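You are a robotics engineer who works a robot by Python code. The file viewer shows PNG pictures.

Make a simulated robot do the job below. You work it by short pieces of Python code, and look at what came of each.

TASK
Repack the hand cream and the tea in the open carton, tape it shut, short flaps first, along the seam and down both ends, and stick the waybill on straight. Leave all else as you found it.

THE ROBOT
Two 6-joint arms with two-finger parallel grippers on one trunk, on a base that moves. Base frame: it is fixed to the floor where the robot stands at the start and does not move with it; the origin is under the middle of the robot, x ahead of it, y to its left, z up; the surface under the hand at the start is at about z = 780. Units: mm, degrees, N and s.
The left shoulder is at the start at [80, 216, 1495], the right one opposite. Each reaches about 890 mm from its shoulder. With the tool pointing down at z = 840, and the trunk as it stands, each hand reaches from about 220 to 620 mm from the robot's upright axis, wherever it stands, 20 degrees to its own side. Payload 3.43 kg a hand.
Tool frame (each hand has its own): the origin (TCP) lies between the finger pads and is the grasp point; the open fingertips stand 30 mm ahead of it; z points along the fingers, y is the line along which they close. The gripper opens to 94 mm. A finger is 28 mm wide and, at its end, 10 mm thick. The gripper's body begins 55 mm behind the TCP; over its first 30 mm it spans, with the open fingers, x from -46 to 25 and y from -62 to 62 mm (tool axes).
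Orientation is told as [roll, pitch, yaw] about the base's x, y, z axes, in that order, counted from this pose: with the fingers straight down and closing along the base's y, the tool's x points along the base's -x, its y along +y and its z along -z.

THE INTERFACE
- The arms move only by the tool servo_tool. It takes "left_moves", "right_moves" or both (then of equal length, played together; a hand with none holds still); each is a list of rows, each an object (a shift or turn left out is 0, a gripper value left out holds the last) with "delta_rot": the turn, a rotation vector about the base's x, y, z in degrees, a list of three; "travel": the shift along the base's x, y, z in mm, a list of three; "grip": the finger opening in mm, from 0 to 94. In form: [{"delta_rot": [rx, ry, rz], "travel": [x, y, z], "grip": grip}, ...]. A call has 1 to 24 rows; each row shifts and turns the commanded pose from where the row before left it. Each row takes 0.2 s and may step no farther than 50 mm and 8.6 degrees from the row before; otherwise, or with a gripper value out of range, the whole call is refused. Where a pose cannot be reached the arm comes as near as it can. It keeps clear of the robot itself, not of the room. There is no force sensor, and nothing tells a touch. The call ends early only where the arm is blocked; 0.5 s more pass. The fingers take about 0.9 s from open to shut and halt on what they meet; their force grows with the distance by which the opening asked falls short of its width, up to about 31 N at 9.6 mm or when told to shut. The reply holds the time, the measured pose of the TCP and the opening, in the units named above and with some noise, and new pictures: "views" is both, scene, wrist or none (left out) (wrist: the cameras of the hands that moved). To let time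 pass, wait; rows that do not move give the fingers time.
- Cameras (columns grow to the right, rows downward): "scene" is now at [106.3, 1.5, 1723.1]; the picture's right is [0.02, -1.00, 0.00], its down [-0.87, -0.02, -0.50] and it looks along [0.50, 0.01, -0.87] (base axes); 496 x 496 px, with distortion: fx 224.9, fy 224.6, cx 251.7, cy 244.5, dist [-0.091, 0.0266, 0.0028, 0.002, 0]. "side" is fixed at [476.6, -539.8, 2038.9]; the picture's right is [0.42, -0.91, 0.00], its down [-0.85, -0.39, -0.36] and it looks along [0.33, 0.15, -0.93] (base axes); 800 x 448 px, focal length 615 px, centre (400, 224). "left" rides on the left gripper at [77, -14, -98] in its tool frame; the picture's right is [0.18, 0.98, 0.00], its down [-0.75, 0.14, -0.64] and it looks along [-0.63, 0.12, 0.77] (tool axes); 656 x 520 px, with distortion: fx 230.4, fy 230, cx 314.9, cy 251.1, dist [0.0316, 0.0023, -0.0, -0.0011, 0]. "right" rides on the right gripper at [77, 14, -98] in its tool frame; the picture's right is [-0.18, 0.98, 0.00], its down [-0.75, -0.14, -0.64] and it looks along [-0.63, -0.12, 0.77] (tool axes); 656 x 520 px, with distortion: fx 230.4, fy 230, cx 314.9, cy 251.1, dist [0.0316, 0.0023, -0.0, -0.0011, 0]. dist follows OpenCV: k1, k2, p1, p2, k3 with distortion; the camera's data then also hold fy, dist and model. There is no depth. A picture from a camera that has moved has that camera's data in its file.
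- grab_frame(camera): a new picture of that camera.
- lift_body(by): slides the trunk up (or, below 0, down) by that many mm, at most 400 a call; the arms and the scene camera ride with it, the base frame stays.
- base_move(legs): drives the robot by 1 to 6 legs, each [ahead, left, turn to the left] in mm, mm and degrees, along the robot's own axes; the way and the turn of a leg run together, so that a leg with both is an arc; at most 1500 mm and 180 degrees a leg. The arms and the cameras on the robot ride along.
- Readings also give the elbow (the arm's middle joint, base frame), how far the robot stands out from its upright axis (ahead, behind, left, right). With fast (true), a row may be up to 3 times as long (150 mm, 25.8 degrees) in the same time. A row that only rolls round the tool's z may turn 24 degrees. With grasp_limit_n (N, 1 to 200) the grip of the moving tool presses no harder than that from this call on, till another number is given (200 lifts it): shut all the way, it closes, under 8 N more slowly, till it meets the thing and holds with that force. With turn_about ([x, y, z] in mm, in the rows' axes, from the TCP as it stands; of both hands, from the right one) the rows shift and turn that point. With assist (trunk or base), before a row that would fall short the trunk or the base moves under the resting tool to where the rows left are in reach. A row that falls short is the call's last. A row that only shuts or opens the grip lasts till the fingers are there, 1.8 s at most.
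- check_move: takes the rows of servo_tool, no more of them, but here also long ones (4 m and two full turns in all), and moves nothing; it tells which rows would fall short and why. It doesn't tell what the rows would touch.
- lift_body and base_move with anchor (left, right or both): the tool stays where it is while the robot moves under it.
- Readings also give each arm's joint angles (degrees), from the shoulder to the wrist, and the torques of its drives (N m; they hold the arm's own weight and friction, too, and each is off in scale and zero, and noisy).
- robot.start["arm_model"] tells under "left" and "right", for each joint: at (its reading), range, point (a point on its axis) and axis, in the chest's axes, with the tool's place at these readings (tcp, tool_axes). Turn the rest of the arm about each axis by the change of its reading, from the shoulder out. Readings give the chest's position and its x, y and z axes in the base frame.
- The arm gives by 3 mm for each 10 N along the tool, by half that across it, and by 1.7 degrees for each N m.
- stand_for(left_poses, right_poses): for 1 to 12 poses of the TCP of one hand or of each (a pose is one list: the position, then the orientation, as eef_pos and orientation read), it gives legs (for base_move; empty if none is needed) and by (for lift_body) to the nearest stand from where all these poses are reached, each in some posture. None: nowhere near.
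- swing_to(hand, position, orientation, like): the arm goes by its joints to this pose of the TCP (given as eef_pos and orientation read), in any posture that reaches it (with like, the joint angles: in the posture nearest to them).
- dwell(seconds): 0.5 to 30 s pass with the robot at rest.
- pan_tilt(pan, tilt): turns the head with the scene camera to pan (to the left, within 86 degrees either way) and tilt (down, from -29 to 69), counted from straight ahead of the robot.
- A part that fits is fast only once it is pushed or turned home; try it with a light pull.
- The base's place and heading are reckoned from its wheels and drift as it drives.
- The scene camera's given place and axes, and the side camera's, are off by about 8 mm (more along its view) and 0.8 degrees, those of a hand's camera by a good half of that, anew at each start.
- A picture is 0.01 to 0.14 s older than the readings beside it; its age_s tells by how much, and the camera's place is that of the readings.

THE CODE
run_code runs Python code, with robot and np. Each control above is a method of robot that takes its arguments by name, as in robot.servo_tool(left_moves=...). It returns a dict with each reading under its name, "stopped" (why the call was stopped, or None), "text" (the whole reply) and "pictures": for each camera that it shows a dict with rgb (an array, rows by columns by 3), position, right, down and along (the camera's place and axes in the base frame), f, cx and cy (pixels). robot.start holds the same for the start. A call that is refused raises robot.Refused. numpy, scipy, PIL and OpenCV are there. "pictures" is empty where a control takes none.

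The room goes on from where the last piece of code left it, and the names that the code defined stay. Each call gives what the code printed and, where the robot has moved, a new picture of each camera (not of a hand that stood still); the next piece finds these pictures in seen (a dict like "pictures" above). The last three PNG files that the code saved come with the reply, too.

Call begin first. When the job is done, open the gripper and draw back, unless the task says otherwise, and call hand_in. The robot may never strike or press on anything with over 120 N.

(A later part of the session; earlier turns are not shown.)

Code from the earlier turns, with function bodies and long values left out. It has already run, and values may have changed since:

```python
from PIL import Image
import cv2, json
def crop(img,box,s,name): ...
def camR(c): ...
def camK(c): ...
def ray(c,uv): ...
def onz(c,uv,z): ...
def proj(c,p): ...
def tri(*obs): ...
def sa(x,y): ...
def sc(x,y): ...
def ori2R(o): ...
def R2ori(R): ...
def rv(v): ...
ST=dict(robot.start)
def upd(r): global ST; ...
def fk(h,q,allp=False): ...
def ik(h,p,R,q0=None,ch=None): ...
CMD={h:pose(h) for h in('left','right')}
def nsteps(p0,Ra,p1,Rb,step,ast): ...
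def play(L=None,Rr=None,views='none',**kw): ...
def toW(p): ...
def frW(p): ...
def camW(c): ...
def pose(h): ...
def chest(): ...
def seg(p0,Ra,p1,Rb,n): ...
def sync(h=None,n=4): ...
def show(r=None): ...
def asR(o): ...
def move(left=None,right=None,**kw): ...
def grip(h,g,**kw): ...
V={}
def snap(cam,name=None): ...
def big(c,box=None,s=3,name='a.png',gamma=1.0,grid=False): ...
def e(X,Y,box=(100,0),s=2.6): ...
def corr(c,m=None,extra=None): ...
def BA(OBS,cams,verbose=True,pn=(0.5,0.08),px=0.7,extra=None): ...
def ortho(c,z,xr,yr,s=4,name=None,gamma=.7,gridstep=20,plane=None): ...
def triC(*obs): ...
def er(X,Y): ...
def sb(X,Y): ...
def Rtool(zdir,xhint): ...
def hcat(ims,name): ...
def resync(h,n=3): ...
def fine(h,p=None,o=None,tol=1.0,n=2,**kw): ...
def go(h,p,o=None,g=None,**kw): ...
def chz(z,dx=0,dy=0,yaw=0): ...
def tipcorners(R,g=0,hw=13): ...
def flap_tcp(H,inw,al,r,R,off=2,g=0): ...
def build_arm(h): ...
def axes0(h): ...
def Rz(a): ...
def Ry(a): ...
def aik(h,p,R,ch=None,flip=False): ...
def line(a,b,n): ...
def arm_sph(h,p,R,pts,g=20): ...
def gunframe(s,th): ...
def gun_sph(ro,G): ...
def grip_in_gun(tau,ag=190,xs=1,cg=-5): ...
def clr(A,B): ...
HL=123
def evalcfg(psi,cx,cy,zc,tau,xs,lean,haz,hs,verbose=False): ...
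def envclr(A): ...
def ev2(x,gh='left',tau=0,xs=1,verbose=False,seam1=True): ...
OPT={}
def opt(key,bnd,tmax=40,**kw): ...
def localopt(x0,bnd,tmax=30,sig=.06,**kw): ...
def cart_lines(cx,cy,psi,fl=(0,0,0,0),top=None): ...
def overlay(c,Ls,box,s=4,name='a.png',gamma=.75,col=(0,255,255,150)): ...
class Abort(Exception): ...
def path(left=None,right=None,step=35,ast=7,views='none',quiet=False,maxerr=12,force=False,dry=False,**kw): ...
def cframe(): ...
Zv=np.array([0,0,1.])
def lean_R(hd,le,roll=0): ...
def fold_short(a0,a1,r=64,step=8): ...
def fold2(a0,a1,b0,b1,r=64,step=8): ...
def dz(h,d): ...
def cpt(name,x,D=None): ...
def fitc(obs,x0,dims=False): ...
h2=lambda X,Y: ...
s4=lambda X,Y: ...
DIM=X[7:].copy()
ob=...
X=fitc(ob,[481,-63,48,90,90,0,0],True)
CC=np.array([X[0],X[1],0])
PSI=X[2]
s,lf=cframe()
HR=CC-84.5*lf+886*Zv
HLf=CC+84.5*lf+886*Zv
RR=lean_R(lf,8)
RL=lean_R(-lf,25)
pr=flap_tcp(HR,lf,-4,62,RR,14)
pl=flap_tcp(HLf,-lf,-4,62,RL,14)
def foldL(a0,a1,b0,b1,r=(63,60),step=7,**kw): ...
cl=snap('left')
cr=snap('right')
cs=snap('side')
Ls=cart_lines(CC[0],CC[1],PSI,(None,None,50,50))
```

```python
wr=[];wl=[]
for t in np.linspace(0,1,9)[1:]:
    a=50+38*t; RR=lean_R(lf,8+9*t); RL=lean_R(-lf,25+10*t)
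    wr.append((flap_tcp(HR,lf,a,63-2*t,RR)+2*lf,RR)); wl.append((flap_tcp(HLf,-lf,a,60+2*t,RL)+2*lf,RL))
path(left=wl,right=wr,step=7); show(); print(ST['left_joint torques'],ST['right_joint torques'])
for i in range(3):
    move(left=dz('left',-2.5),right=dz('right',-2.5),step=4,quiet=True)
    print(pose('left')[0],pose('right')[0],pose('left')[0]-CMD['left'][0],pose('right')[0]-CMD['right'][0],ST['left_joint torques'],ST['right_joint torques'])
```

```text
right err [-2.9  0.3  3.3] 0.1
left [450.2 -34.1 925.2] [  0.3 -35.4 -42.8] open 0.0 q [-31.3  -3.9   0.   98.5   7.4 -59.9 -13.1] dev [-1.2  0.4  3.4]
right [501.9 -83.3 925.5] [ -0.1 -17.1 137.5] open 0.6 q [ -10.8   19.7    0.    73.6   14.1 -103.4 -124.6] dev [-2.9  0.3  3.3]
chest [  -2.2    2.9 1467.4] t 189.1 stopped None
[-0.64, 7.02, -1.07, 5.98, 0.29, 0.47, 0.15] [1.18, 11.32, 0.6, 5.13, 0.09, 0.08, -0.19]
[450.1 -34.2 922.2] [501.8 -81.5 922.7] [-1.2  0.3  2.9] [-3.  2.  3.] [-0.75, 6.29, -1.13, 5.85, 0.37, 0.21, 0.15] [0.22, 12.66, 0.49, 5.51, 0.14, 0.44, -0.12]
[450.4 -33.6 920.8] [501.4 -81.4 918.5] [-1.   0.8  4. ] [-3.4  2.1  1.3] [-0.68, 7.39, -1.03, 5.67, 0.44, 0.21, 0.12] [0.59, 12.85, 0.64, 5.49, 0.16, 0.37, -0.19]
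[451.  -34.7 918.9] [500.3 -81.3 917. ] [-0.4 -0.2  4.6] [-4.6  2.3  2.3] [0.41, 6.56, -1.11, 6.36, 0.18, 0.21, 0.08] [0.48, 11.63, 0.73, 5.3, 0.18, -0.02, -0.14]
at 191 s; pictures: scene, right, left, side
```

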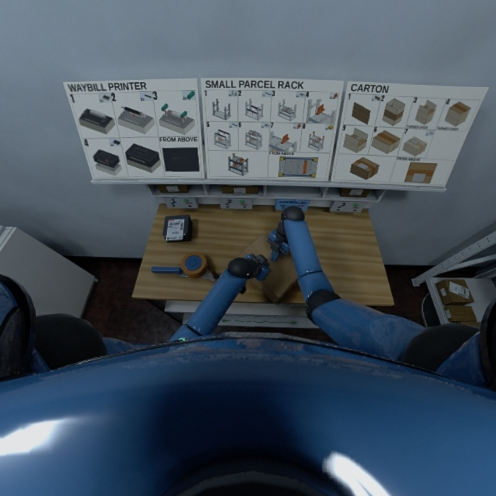

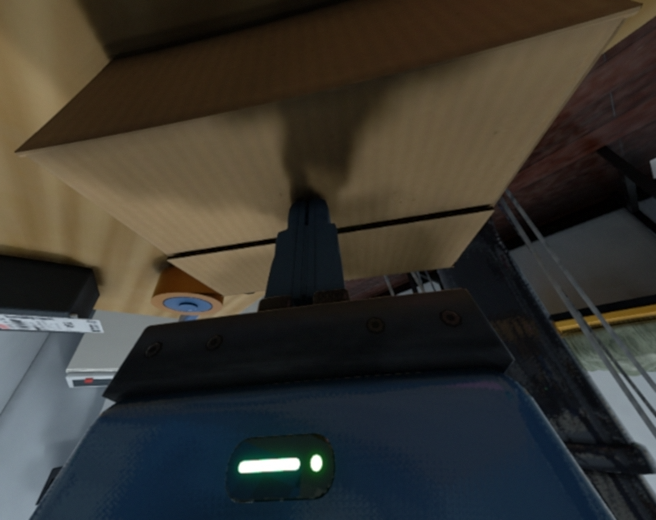

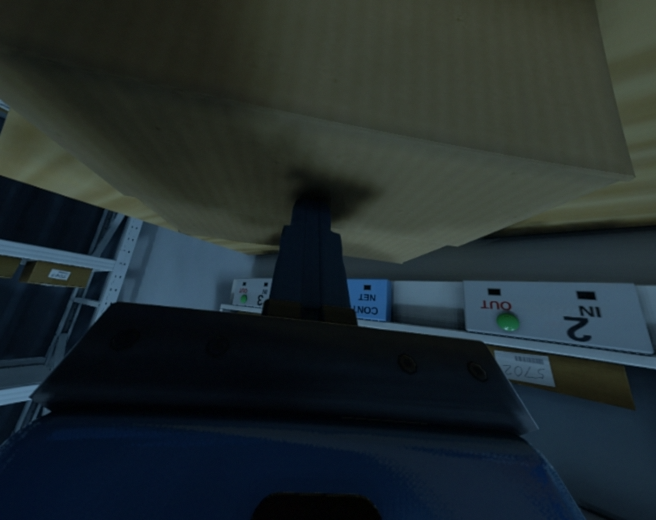

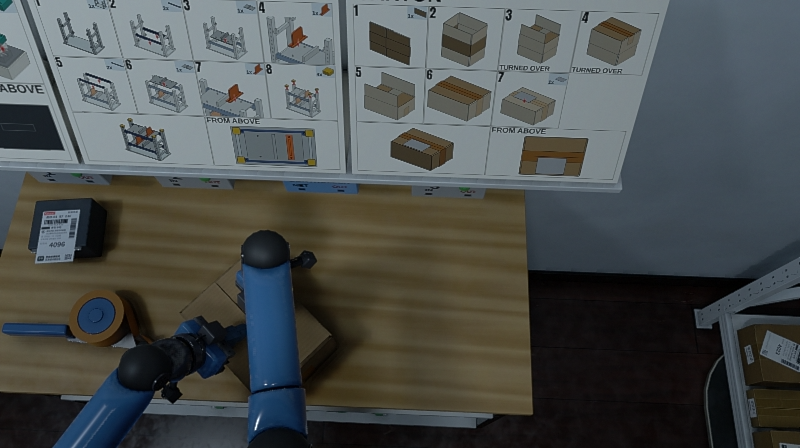

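```python
for i in range(4):
    move(left=dz('left',-3),right=dz('right',-2.5),step=4,quiet=True)
    print(pose('left')[0],pose('right')[0],pose('left')[0]-CMD['left'][0],pose('right')[0]-CMD['right'][0],ST['left_joint torques'],ST['right_joint torques'])
    if pose('left')[0][2]-CMD['left'][0][2]>8 or pose('right')[0][2]-CMD['right'][0][2]>6.5: break
```

```text
[451.1 -35.  917.5] [500.3 -81.3 916.6] [-0.3 -0.5  6.2] [-4.6  2.3  4.4] [0.26, 3.69, -1.02, 4.79, 0.25, -0.58, 0.06] [0.83, 11.64, 0.62, 4.08, -0.13, 0.86, -0.18]
[450.9 -35.1 917.4] [500.9 -81.1 916.5] [-0.4 -0.6  9.1] [-3.9  2.4  6.8] [-0.71, 3.68, -1.1, 3.27, 0.32, -0.79, 0.12] [1.48, 9.82, 0.72, 2.7, -0.5, 1.18, -0.22]
at 192 s; pictures: scene, side
```

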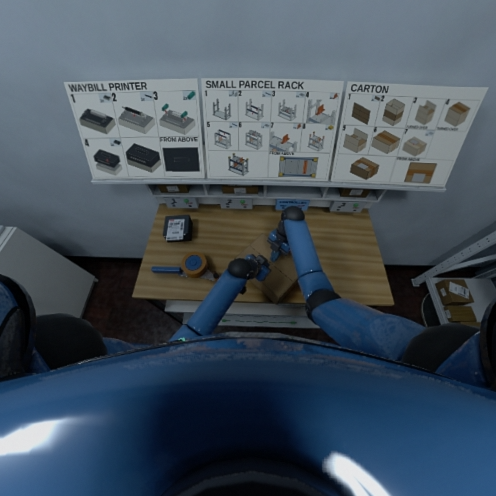

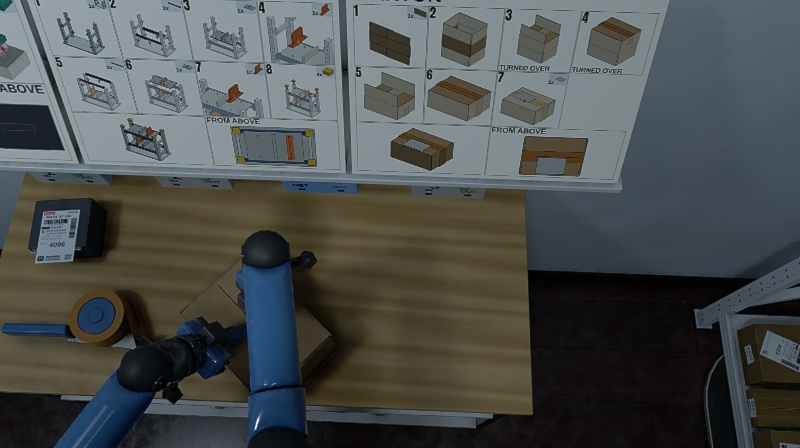

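```python
move(left=dz('left',3),right=dz('right',2),step=4,quiet=True)
cl=snap('left','L11');cr=snap('right','R11')
upd(robot.dwell(seconds=30))
pl=CMD['left'][0];pr=CMD['right'][0]
path(left=[(pl+20*Zv+1*lf,),(pl+45*Zv+12*lf,),(pl+80*Zv+35*lf,)],right=[(pr+20*Zv-1*lf,),(pr+45*Zv-12*lf,),(pr+75*Zv-35*lf,lean_R(lf,10))],step=8,quiet=True)
upd(robot.dwell(seconds=2))
cl=snap('left');cr=snap('right');cs=snap('side');show()
big(cl,(60,0,560,330),2,'a.png',.6,True);big(cr,(60,0,560,330),2,'b.png',.6,True)
```

```text
left [425.4 -11.7 991.6] [  0.1 -35.4 -42.6] open 0.0 q [-30.2  -8.5   0.  115.    7.5 -71.9 -12.5] dev [-0.2 -0.9  0.3]
right [ 528.1 -106.3  987.9] [  0.1 -10.2 137.3] open 0.6 q [  -9.7   21.3    0.    83.5    8.6 -111.  -125. ] dev [-2.5  0.9  1.2]
chest [  -0.4    2.3 1467.9] t 227.4 stopped None
at 227 s; pictures: scene, right, left, side, a.png, b.png
```

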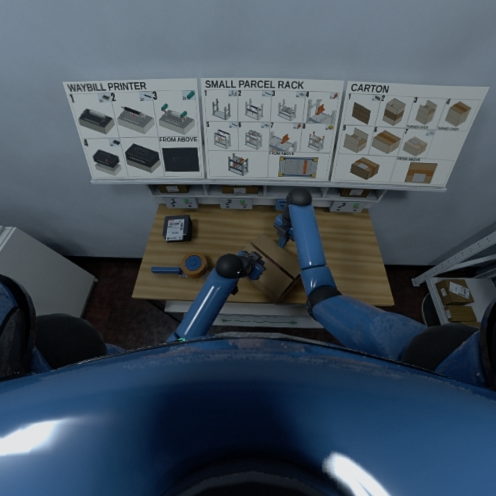

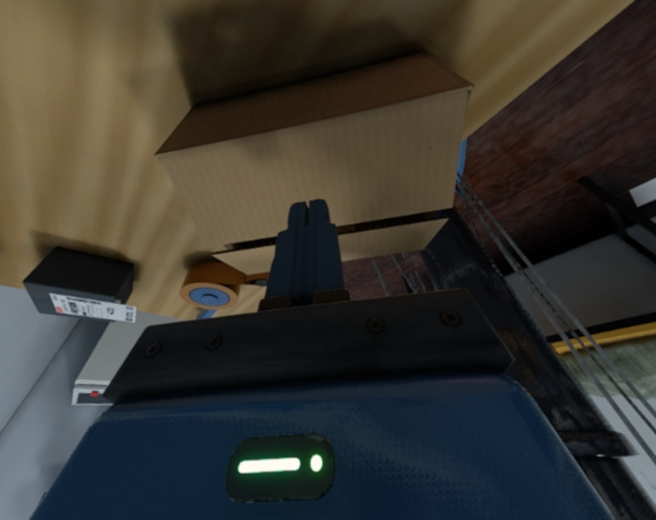

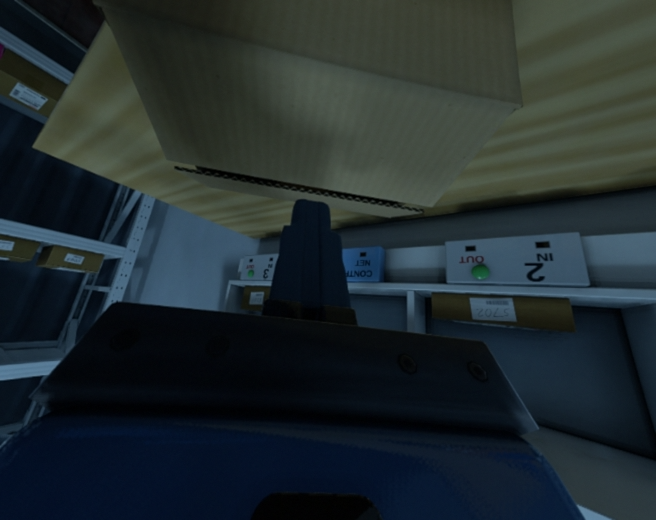

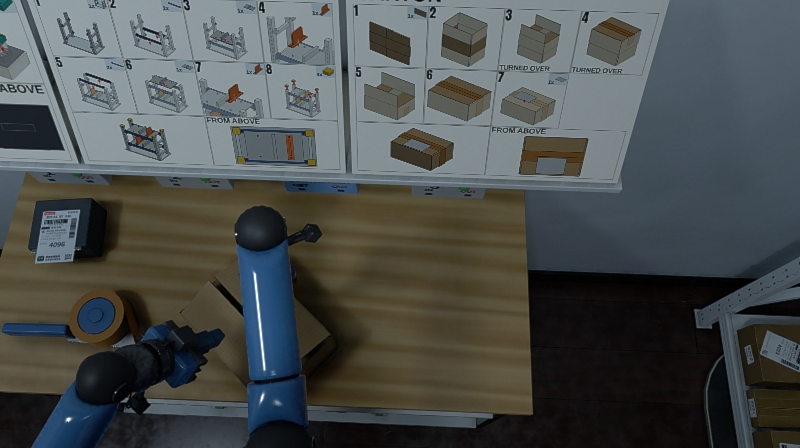

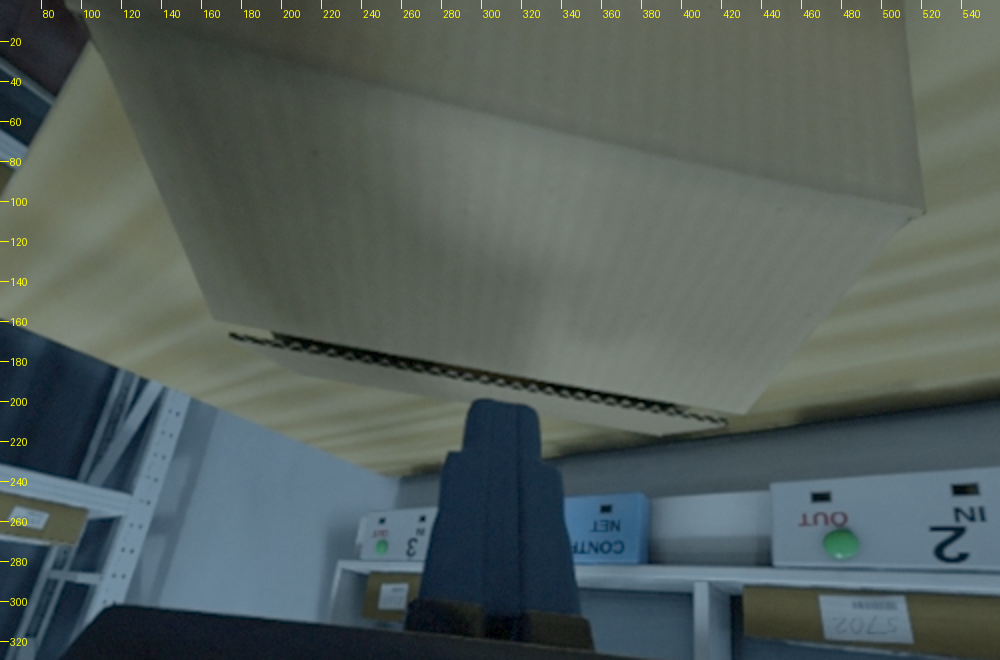

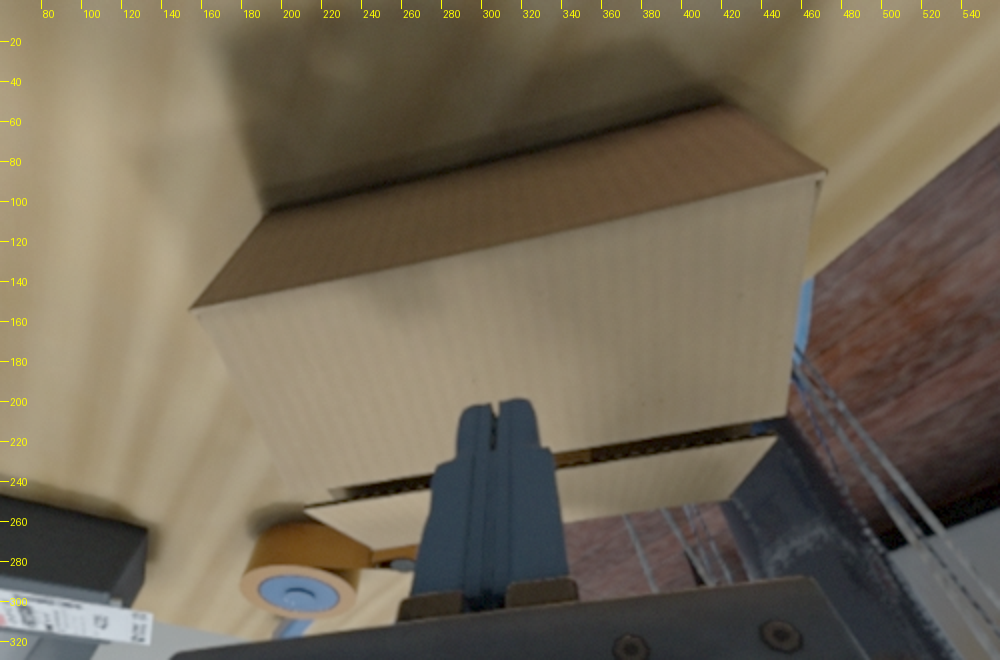

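```python
DIM[8]=119
ob=[(cr,'hAR',h2(827,172)),(cr,'hBR',h2(189,309)),(cr,'bAR',h2(725,103)),(cr,'bBR',h2(264,214)),(cr,'lAR',h2(787,414)),(cr,'lAL',h2(777,434)),(cr,'lBL',h2(304,505)),(cr,'hAL',h2(727,499)),
(cl,'hBL',h2(925,212)),(cl,'lBL',h2(746,413)),(cl,'lAL',h2(213,319)),(cl,'lAR',h2(230,335)),(cl,'lBR',h2(727,425)),(cl,'hBR',h2(660,435))]
X=fitc(ob,[481,-63,48,96,96,65,65],True)
```

```text
[480.5 -62.4  47.7  96.   96.   69.5  70.4 120.9  89.4 884.5 878.6  85.   80.6 884.1  86.3 119. ] [1.8 2.7 0.4 3.5 1.4 0.8 3.8 1.2 3.4 2.3 2.4 2.  0.6 2.1]
at 227 s; pictures: none, as the robot has not moved
```

```python
ZT=887
def ev2(x,tau=-20,xs=1,verbose=False):
    cy,zc,psi,cx,lean,haz,hroll,hs,lean2,haz2,hroll2,thA,thT,thB=x
    ch=(np.array([0,3,zc]),np.eye(3)); s=np.array([np.cos(np.radians(psi)),np.sin(np.radians(psi)),0]); lf=np.array([-s[1],s[0],0]); c=np.array([cx,cy,0.])
    gp,gR=grip_in_gun(tau,xs=xs); jm=99;cm=999;tm=999;em=999;H={}
    for ph,(u,v,le,az,ro) in {1:(hs,0,lean,haz,hroll),2:(-98,0,lean2,haz2,hroll2)}.items():
        Rh=lean_R(Rz(az)@lf,le,ro)
        p=c+u*s+v*lf+[0,0,ZT+6]-30*Rh[:,2]; q,m,pts=aik('right',p,Rh,ch); jm=min(jm,m); H[ph]=arm_sph('right',p,Rh,pts,0); em=min(em,envclr(H[ph]))
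        if verbose: print('H',p,R2ori(Rh),q,round(m))
    K=[(-HL-12,830,thA,1),(-HL-12,887,thA,1),(-HL,899,thT,1),(-40,899,thT,1),(-40,899,55,2),(40,899,50,2),(HL,899,thB+10,2),(HL+12,815,thB,2),(HL+12,815,62,2)]
    for u,z,th,ph in K:
        ro=c+u*s+[0,0,z];G=gunframe(s,th);p=ro+G@gp;R=G@gR;q,m,pts=aik('left',p,R,ch);jm=min(jm,m)
        A=arm_sph('left',p,R,pts);Gs=gun_sph(ro,G);k=min(clr(A[3:],H[ph][3:]),clr(Gs,H[ph][:-6]),clr(Gs,H[ph][-6:])+15);cm=min(cm,k)
        B=np.vstack([A[9:],Gs]);t=(np.linalg.norm(B[:,:2],axis=1)-B[:,3]).min();tm=min(tm,t);en=envclr(B);em=min(em,en)
        if verbose: print(u,z,round(th),p,q,'j',round(m),'arm',round(k),'trunk',round(t),'env',round(en))
    edge=cx-HL*abs(s[0])-86*abs(s[1])-344
    return min(jm*3,cm,tm-130,em,edge+50),jm,cm,tm,em,edge
BND=[(-120,0),(1300,1505),(55,95),(460,600),(0,22),(-90,180),(-180,180),(20,105),(10,45),(-180,0),(-90,90),(92,105),(90,110),(25,35)]
x0=[-36,1440,75,540,12,60,0,60,30,-90,0,92,95,30]
for key,kw in(('a',dict(tau=-20,xs=-1)),('b',dict(tau=-20,xs=1)),('c',dict(tau=0,xs=-1))):
    OPT[key]=localopt(x0,BND,25,**kw); ev2(OPT[key],verbose=True,**kw)
```

```text
[ -31.6 1437.    82.2  558.8   11.4   86.2 -180.   104.7   45.   -91.9   30.3   92.    90.8   35. ] [  4.    1.3  52.6 176.1  47.6 112.9]
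H [574.2  77.9 922.4] [-0.  11.4 78.4] [-33.3  49.7   0.   27.2  -8.1 -85.1 -43.8] 2
H [ 542.  -149.6  914.2] [ 26.8 -37.6  40.7] [ 10.3  14.7   0.   75.4  45.  -90.5 -60.1] 24
-135 830 92 [ 530.4 -202.  1018.8] [ -56.4   31.1    0.    27.6 -131.6  -68.9  135.1] j 3 arm 53 trunk 201 env 119
-135 887 92 [ 530.4 -202.  1075.8] [ -56.4   22.     0.    54.7 -124.4  -57.7  119.2] j 30 arm 75 trunk 181 env 113
-123 899 91 [ 532.6 -186.2 1088.5] [ -55.2   18.9    0.    61.9 -122.6  -54.8  116.9] j 37 arm 78 trunk 177 env 109
-40 899 91 [ 543.9 -103.9 1088.5] [ -47.2    8.4    0.    76.4 -124.4  -46.   118.2] j 40 arm 67 trunk 176 env 97
-40 899 55 [ 559.8   12.2 1072.4] [ -37.8    1.3    0.    84.4 -117.5  -46.1  149.5] j 22 arm 53 trunk 187 env 81
40 899 50 [ 572.7  106.1 1064.5] [ -23.9   -4.3    0.    89.7 -124.9  -35.   163.8] j 8 arm 132 trunk 204 env 68
123 899 45 [ 585.8  202.3 1055.3] [  -7.3   -6.1    0.    90.6 -144.8  -23.8 -169.4] j 3 arm 216 trunk 226 env 54
135 815 35 [590.9 239.4 949.4] [  -1.8    0.4    0.    65.1 -162.7  -37.4 -139.4] j 1 arm 237 trunk 252 env 100
135 815 62 [580.6 164.  997.3] [ -11.3   -2.2    0.    73.2 -159.7  -38.8 -170.7] j 1 arm 183 trunk 228 env 64
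[ -25.1 1384.9   85.2  558.8   17.8   83.1  -60.7   91.3   43.8 -104.3  -42.    96.1  100.    30.6] [ 39.6  13.2  41.7 175.3  49.1 118.8]
H [568.2  74.9 921.6] [-15.6  -8.6 -39.8] [-34.8  48.4   0.   38.2 -12.3 -99.5  75.1] 13
H [ 543.8 -142.4  914.6] [-32.7 -31.  122.3] [   8.7   10.8    0.    90.7   43.   -91.2 -116.7] 24
-135 830 96 [ 538.3 -209.9 1015.7] [ -56.6   26.2    0.    46.4 -125.3  -61.3  -62.4] j 21 arm 53 trunk 192 env 112
-135 887 96 [ 538.3 -209.9 1072.7] [ -56.6   22.2    0.    63.5 -118.2  -54.4  -75.6] j 38 arm 44 trunk 183 env 106
-123 899 100 [ 538.3 -210.4 1080.8] [ -56.3   21.3    0.    66.5 -117.3  -51.8  -81.2] j 42 arm 42 trunk 182 env 104
-40 899 100 [ 545.2 -127.7 1080.8] [ -49.2   10.3    0.    82.1 -116.4  -43.4  -82.4] j 48 arm 46 trunk 175 env 98
-40 899 55 [ 557.4   18.8 1072.4] [ -38.4    0.6    0.    94.6 -107.7  -45.9  -44.6] j 52 arm 51 trunk 184 env 85
40 899 50 [ 565.3  113.3 1064.5] [ -24.8   -5.9    0.   100.7 -110.   -34.3  -34.2] j 46 arm 133 trunk 199 env 78
123 899 41 [ 574.4  221.6 1046.2] [  -6.5   -8.8    0.   101.7 -121.2  -19.7  -10. ] j 43 arm 217 trunk 218 env 68
135 815 31 [577.3 257.2 938.4] [  -1.1   -5.3    0.    80.3 -150.8  -28.5   32.3] j 13 arm 243 trunk 234 env 117
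135 815 62 [570.2 171.5 997.3] [ -12.2   -6.7    0.    87.9 -147.4  -31.4   -4.5] j 17 arm 183 trunk 215 env 77
[ -34.6 1465.9   79.6  557.5    8.7   66.    70.7   63.5   44.1 -101.3   35.6   99.   105.8   35. ] [ 31.   11.2  33.2 161.   41.  106.7]
H [571.6  31.6 922.7] [  8.2  -2.9 164.7] [ -27.9   42.5    0.    36.2   -4.   -86.4 -136.5] 11
H [ 532.  -150.4  914.5] [ 29.5 -34.5  23.2] [ 10.    8.5   0.   79.   43.8 -79.9 -47.6] 35
-135 830 99 [ 517.2 -225.8 1012.8] [ -59.9   24.1    0.    47.  -105.4  -52.   105.2] j 22 arm 53 trunk 172 env 135
-135 887 99 [ 517.2 -225.8 1069.8] [-59.9  19.9   0.   64.5 -94.8 -49.7  88.4] j 39 arm 36 trunk 163 env 126
-123 899 106 [ 515.5 -234.8 1073.4] [-60.6  21.1   0.   63.3 -94.7 -50.4  81.5] j 38 arm 33 trunk 164 env 126
-40 899 106 [ 530.6 -153.2 1073.4] [-53.3  10.2   0.   78.9 -91.  -42.9  75.6] j 54 arm 41 trunk 161 env 112
-40 899 55 [ 560.5    9.2 1072.4] [-31.7  -4.3   0.   95.7 -86.5 -21.3 121.2] j 51 arm 49 trunk 189 env 78
40 899 50 [ 577.7  102.4 1064.5] [-14.9  -7.5   0.   97.5 -90.8  -4.5 130.8] j 41 arm 131 trunk 210 env 60
123 899 45 [ 595.3  197.8 1055.3] [  3.   -6.1   0.   94.4  97.1 -13.5 -52.3] j 53 arm 215 trunk 241 env 41
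135 815 35 [602.1 234.7 949.4] [  9.4   1.4   0.   66.3 136.5 -29.6 -85.5] j 27 arm 235 trunk 276 env 92
135 815 62 [588.3 159.9 997.3] [  -4.    -5.     0.    82.5  152.3  -14.  -125. ] j 12 arm 181 trunk 233 env 55
at 227 s; pictures: none, as the robot has not moved
```

```python
CC=np.array([480.5,-62.4,0]);PSI=47.7;s,lf=cframe(); CL=121.5
def endposes(c,psi,gap,z=845,leA=25,leB=15):
    s_=np.array([np.cos(np.radians(psi)),np.sin(np.radians(psi)),0]); Ra=lean_R(s_,leA);Rb=lean_R(-s_,leB); c=np.array([c[0],c[1],z])
    return (flap_tcp(c-CL*s_,s_,0,0,Ra,gap,80),Ra),(flap_tcp(c+CL*s_,-s_,0,0,Rb,gap,80),Rb)
for c_,p_ in((CC,PSI),((559,-25),85)):
    a,b=endposes(c_,p_,12); print(a[0],aik('right',*a)[:2],b[0],aik('left',*b)[:2])
a,b=endposes(CC,PSI,14)
CMD['left']=pose('left');CMD['right']=pose('right')
path(right=[([500,-190,985],[0,-10,90],80),(a[0]+110*Zv-10*s,a[1]),a],left=[([460,70,1000],[0,-15,-70],80),(b[0]+110*Zv+10*s,b[1]),b])
fine('left');fine('right');show()
cl=snap('left');cr=snap('right')
Ls=cart_lines(CC[0],CC[1],PSI,(None,None,70,70),884)
overlay(cl,Ls,(60,0,560,330),2,'a.png',.6);overlay(cr,Ls,(60,0,560,330),2,'b.png',.6)
```

```text
[ 374.2 -179.2  872.2] (array([  7.2, -18. ,   0. , 104.9,  21.2, -73.1, -58.7]), np.float64(41.90173062188033)) [584.   51.4 874. ] (array([ -13.3,   44.6,    0. ,   21.2,   13.6,  -73.7, -123.8]), np.float64(-3.7811501744607803))
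[ 545.2 -182.4  872.2] (array([  6.9,  18.8,   0. ,  63.5,  25.1, -83.9, -95. ]), np.float64(31.12021103983325)) [572.4 128.2 874. ] (array([ -4.2,  25.8,   0. ,  55.2,  15.2, -81.6, -93.1]), np.float64(30.23510083760761))
Traceback (most recent call last):
  File "code50", line 10, in <module>
    path(right=[([500,-190,985],[0,-10,90],80),(a[0]+110*Zv-10*s,a[1]),a],left=[([460,70,1000],[0,-15,-70],80),(b[0]+110*Zv+10*s,b[1]),b])
    ~~~~^^^^^^^^^^^^^^^^^^^^^^^^^^^^^^^^^^^^^^^^^^^^^^^^^^^^^^^^^^^^^^^^^^^^^^^^^^^^^^^^^^^^^^^^^^^^^^^^^^^^^^^^^^^^^^^^^^^^^^^^^^^^^^^^^^
  File "code31", line 26, in path
    if h in T and max(mg,mg2)<-1 and not force: raise Abort(f'{h} row {k} out of reach {p} {R2ori(R)} {q} {mg}')
                                                ^^^^^^^^^^^^^^^^^^^^^^^^^^^^^^^^^^^^^^^^^^^^^^^^^^^^^^^^^^^^^^^^
Abort: left row 19 out of reach [585.4  52.9 874. ] [   0.   -15.  -132.3] [ -13.1   45.6    0.    19.2   13.7  -72.7 -124.2] -5.754063454154327
at 227 s; pictures: none, as the robot has not moved
```

```python
def body(by):
    r=upd(robot.lift_body(by=float(by))); CMD['left']=pose('left');CMD['right']=pose('right'); return r
body(-25)
path(right=[([500,-190,965],[0,-12,90],80),(a[0]+100*Zv-10*s,a[1]),a],left=[([460,70,985],[0,-15,-70],80),(b[0]+95*Zv+10*s,b[1]),b])
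fine('left');fine('right');show()
cl=snap('left');cr=snap('right')
Ls=cart_lines(CC[0],CC[1],PSI,(None,None,70,70),884)
overlay(cl,Ls,(60,0,560,330),2,'a.png',.6);overlay(cr,Ls,(60,0,560,330),2,'b.png',.6)
```

```text
left err [ 6.8  4.6 88.3] 0.5
right err [-7.2 -8.7 87.9] 0.2
clock: 232.3
left_eef_pos: [650.5, -16.1, 962.3]
left_orientation: [0.5, -15.0, -109.6]
left_opening: 80.1
left_joint angles: [-12.4, 35.3, 0.0, 59.7, 13.5, -101.9, -117.9]
left_joint torques: [1.03, 19.01, -1.09, 7.27, 0.17, -0.27, 0.11]
left_elbow: [351.9, -21.5, 1169.8]
right_eef_pos: [537.8, -331.7, 960.1]
right_orientation: [0.0, -25.2, 70.5]
right_opening: 80.5
right_joint angles: [10.2, -18.9, 0.0, 126.0, 21.1, -92.7, -54.0]
right_joint torques: [0.92, 3.13, 0.81, 6.71, 0.42, 0.0, -0.2]
right_elbow: [202.0, -480.8, 1089.2]
left joints allow a turn about the tool's z of: [50.0, -290.0]
right joints allow a turn about the tool's z of: [220.0, -110.0]
trunk travel left (down, up): [-774.0, 66.0]
robot x, y, heading: [121.2, -296.2, 23.0]
stands out: [677.0, 377.0, 357.0, 373.0]
chest position: [124.1, -296.5, 1441.8]
chest axes: [[0.9213, 0.3889, 0.0007], [-0.3889, 0.9213, 0.0], [-0.0006, -0.0003, 1.0]]
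head pan, tilt: [1.1, 60.2]
stopped in row 18 (left hand): the arm was blocked; the commanded pose is now the measured one
Traceback (most recent call last):
  File "code51", line 5, in <module>
    path(right=[([500,-190,965],[0,-12,90],80),(a[0]+100*Zv-10*s,a[1]),a],left=[([460,70,985],[0,-15,-70],80),(b[0]+95*Zv+10*s,b[1]),b])
    ~~~~^^^^^^^^^^^^^^^^^^^^^^^^^^^^^^^^^^^^^^^^^^^^^^^^^^^^^^^^^^^^^^^^^^^^^^^^^^^^^^^^^^^^^^^^^^^^^^^^^^^^^^^^^^^^^^^^^^^^^^^^^^^^^^^^
  File "code31", line 43, in path
    print(r['text']); raise Abort('fell short or stopped')
                      ^^^^^^^^^^^^^^^^^^^^^^^^^^^^^^^^^^^^
Abort: fell short or stopped
at 232 s; pictures: scene, right, left, side
```

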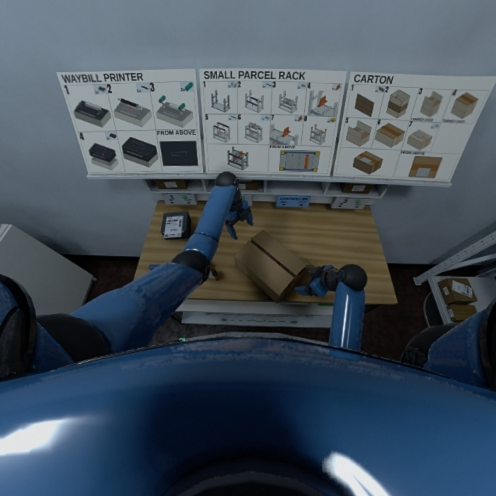

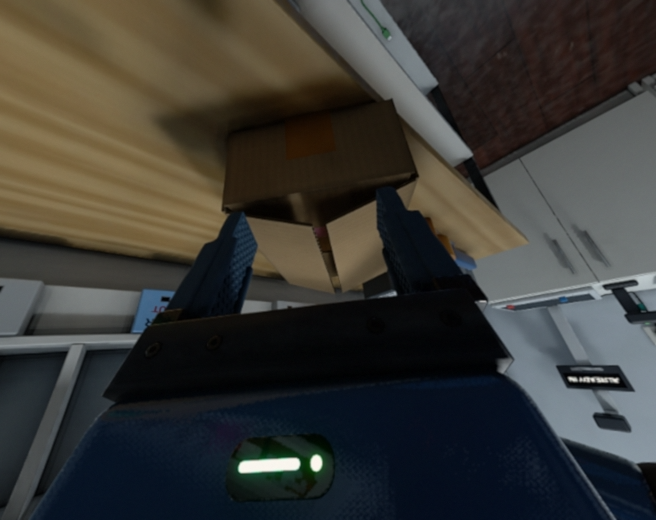

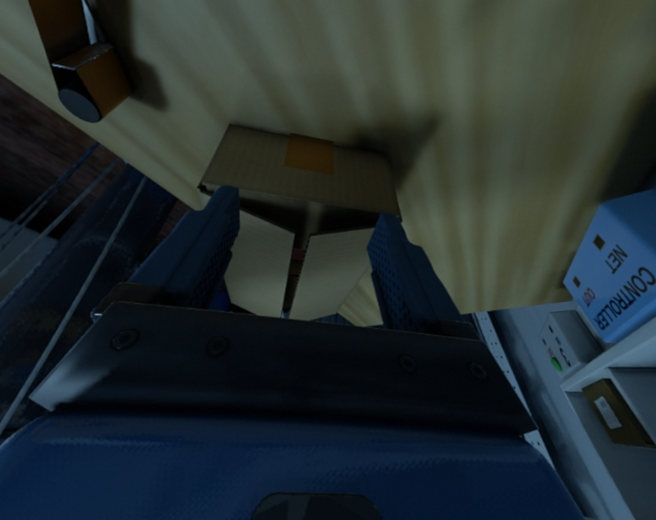

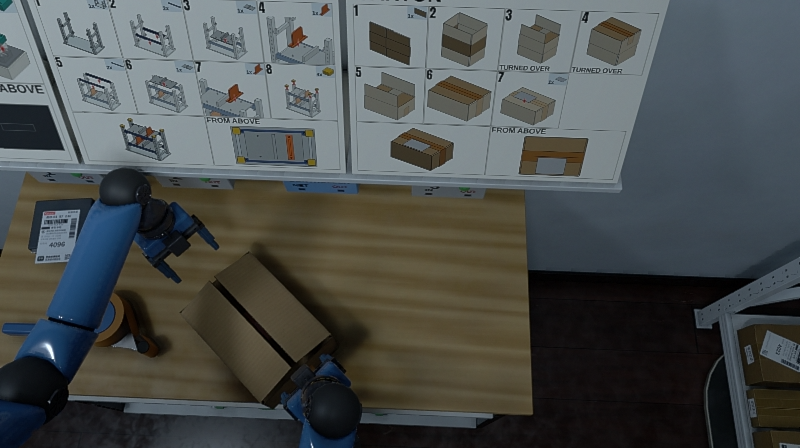

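```python
print(ST['left_joint torques'])
p,R=pose('left'); print(p, p-205*R[:,2])
CMD['left']=pose('left');CMD['right']=pose('right')
path(left=[(p+np.array([-45,35,5]),)],force=True,step=15)
path(left=[([480,170,1040],[0,-40,-20])],force=True)
cl=snap('left','L12');cs=snap('side','S4');cc=snap('scene','C4')
d=np.abs(cs['rgb'].astype(int)-V['S0']['rgb'].astype(int)).max(2); d=cv2.GaussianBlur(d.astype('f4'),(0,0),1)
Image.fromarray(np.clip(d*5,0,255).astype('u1')).resize((1200,672)).save('b.png')
big(cl,None,2,'a.png',.7,True); show()
```

```text
[1.03, 19.01, -1.09, 7.27, 0.17, -0.27, 0.11]
[592.1  57.5 962.3] [ 626.7   97.8 1160.3]
left [ 478.   170.2 1040.2] [ -0.1 -40.3 -19.8] open 80.1 q [ -0.6  -9.3   0.  127.6  12.7 -80.1 -17.3] dev [-2.   0.2  0.2]
right [ 366.9 -188.7  961. ] [ -0.  -25.2  47.6] open 80.5 q [ 10.2 -18.9   0.  126.   21.1 -92.9 -54.1] dev [1.3 0.8 0.9]
chest [  -1.1    3.4 1443.4] t 237.4 stopped None
at 237 s; pictures: scene, left, side, b.png, a.png
```

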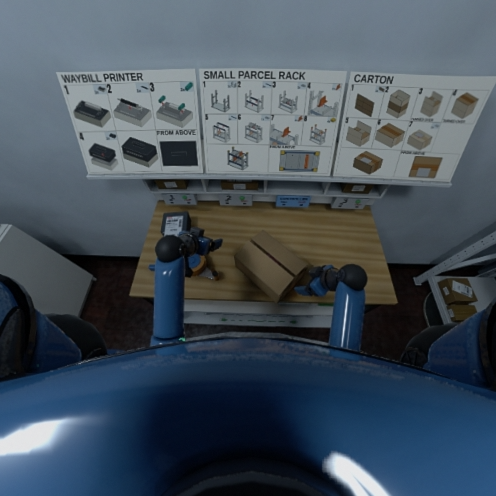

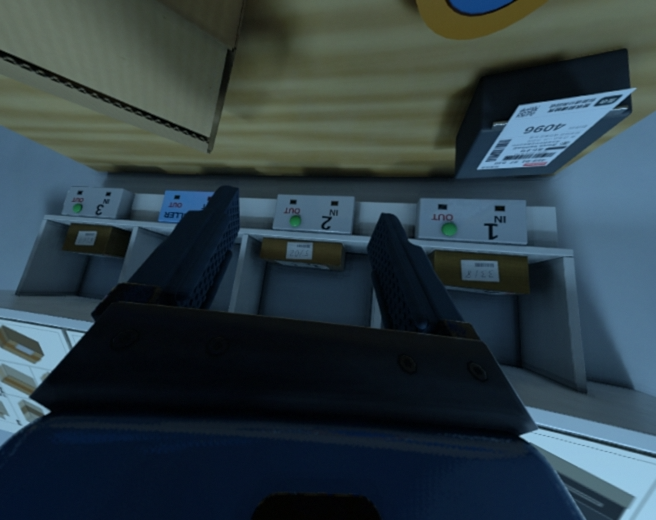

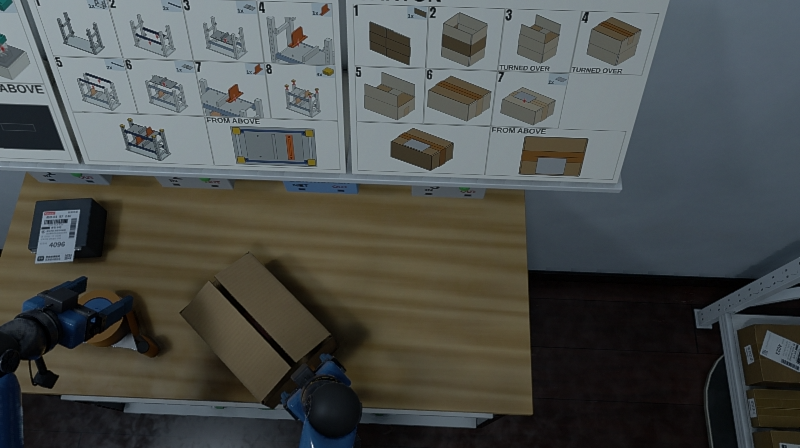

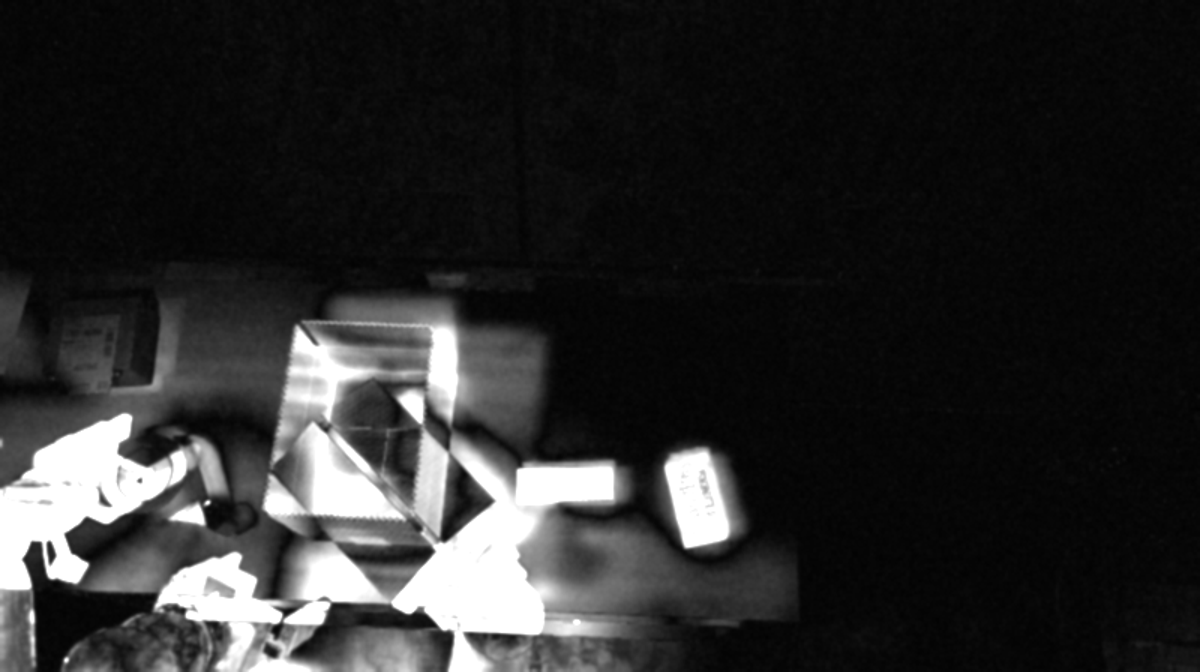

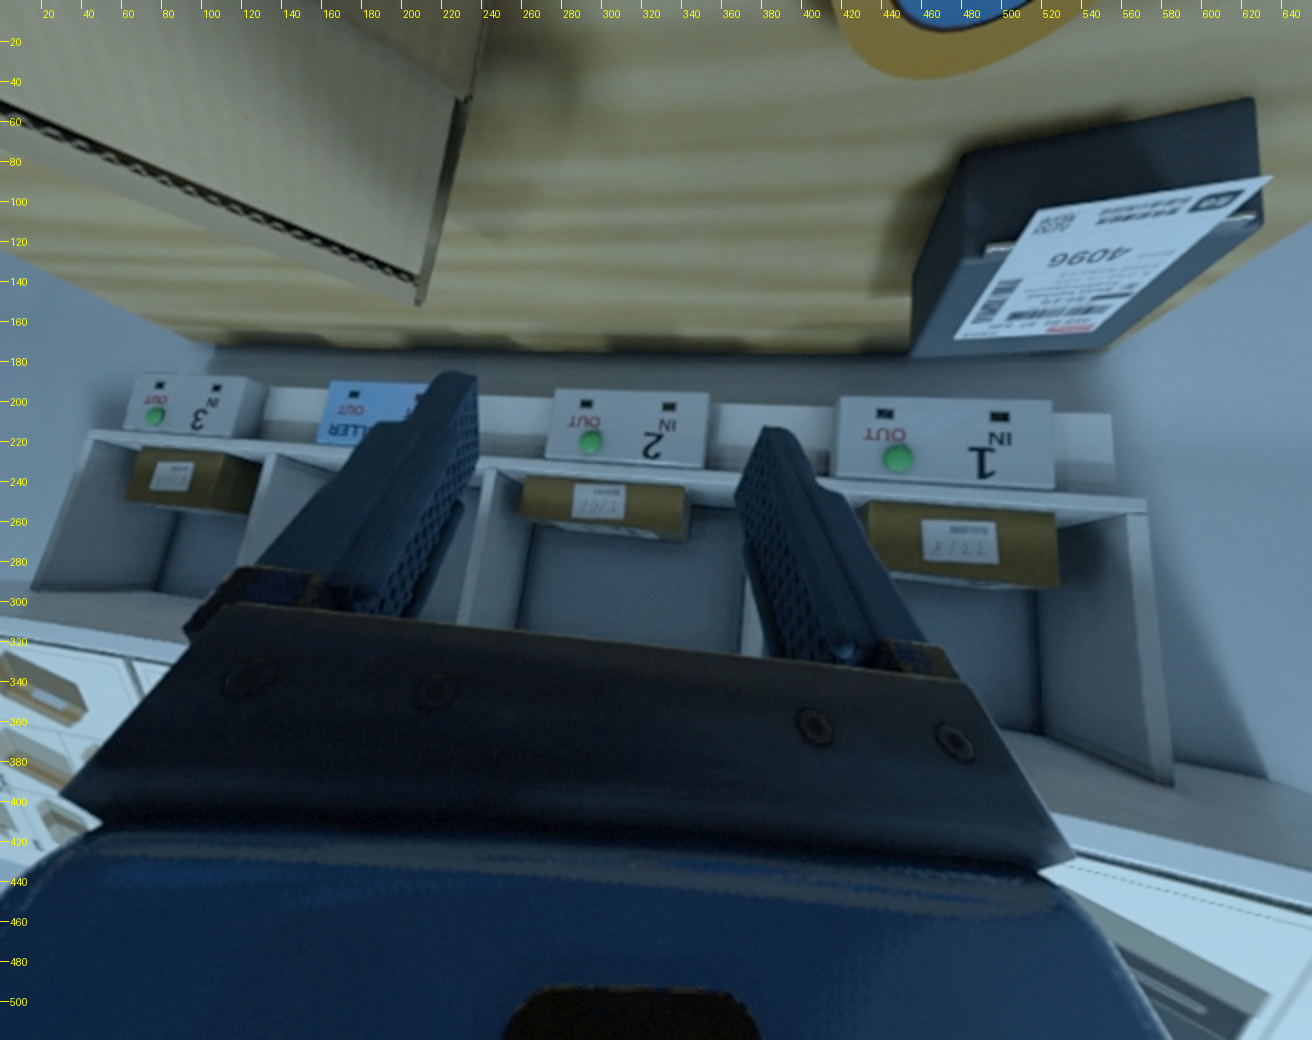

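```python
def plane_of(c,a,b):
    o,d1=ray(corr(c),a);_,d2=ray(corr(c),b);n=np.cross(d1,d2);return o,n/np.linalg.norm(n)
def hit(c,uv,pl):
    o,d=ray(corr(c),uv); return o+d*((pl[0]-o)@pl[1])/(d@pl[1])
big(cs,(0,150,200,200),6,'a.png',.8,True); big(cs,(480,165,680,215),6,'b.png',.8,True)
pl_=plane_of(cs,(0,168),(620,192))
for uv in((1050,815),(1310,866),(0,616),(185,636)): print('low',hit(cl,(uv[0]/2,uv[1]/2),pl_))
pl_=plane_of(cs,(0,163),(620,186))
for uv in((1075,850),(1310,898),(0,640),(180,660)): print('up',hit(cl,(uv[0]/2,uv[1]/2),pl_))
print('sign2',triC(('L12',(554/2,389/2)),('S4',(233,189))),triC(('L12',(710/2,393/2)),('S4',(162,186))))
```

```text
low [ 664.6  363.4 1147.4]
low [ 667.3  456.1 1144. ]
low [ 657.2 -372.3 1145.7]
low [ 661.7 -199.1 1140.3]
up [ 667.   373.7 1160.9]
up [ 669.6  456.1 1157.2]
up [ 658.5 -365.  1163.6]
up [ 663.  -198.4 1157.7]
sign2 (array([761.1,  18. , 882.5]), array([0.7, 0.7])) (array([765.3, 169.3, 879.4]), array([0., 0.]))
at 237 s; pictures: a.png, b.png
```

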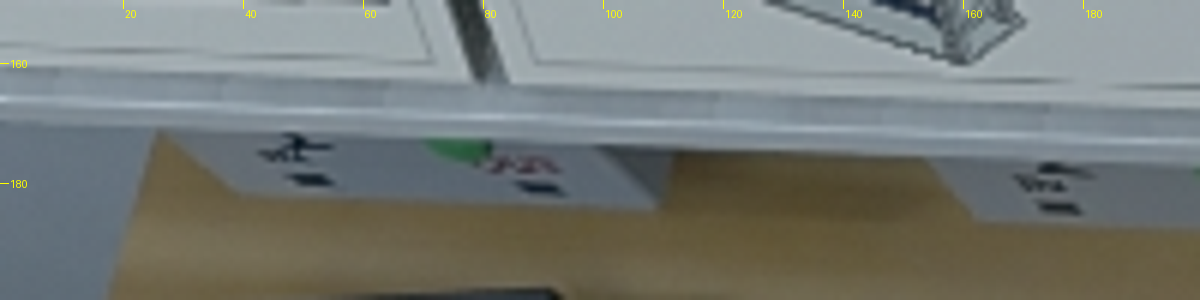

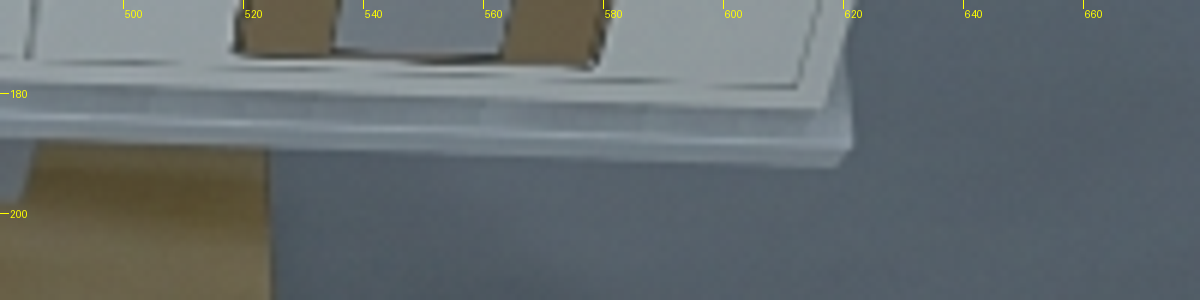

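```python
def envclr(A):
    x,z,r=A[:,0],A[:,2],A[:,3]; X0,Z0=645,1125
    d1=np.hypot(np.maximum(X0-x,0),np.maximum(Z0-z,0))-r-np.minimum(np.maximum(x-X0,0),np.maximum(z-Z0,0))
    return min(d1.min(),(740-x-r).min())
a,b=endposes(CC,PSI,12,848,25,0)
q,m,pts=aik('left',*b);print(b[0],q,m,envclr(arm_sph('left',*b,pts)))
path(left=[([520,110,985],[0,-8,-80],80),(b[0]+90*Zv+4*s,b[1])])
path(right=[a],left=[b],step=20)
fine('left');fine('right');show()
cl=snap('left');cr=snap('right')
Ls=cart_lines(CC[0],CC[1],PSI,(None,None,70,70),884)
overlay(cl,Ls,(60,0,560,330),2,'a.png',.6);overlay(cr,Ls,(60,0,560,330),2,'b.png',.6)
```

```text
[579.1  46.  878. ] [ -19.1   30.8    0.    53.6    0.   -84.4 -113.2] 28.580538212110348 36.131256077024915
left [579.4  44.  878.6] [  -0.1   -0.1 -132.3] open 80.1 q [ -19.1   30.9    0.    53.6    0.1  -84.7 -113.1] dev [ 0.3 -2.   0.6]
right [ 375.  -179.2  874.4] [ -0.  -25.3  47.4] open 80.5 q [  7.5 -18.6   0.  110.5  21.  -77.6 -57. ] dev [ 0.8  0.  -0.8]
chest [   0.2    3.1 1442.3] t 245.4 stopped None
at 245 s; pictures: scene, right, left, side, a.png, b.png
```

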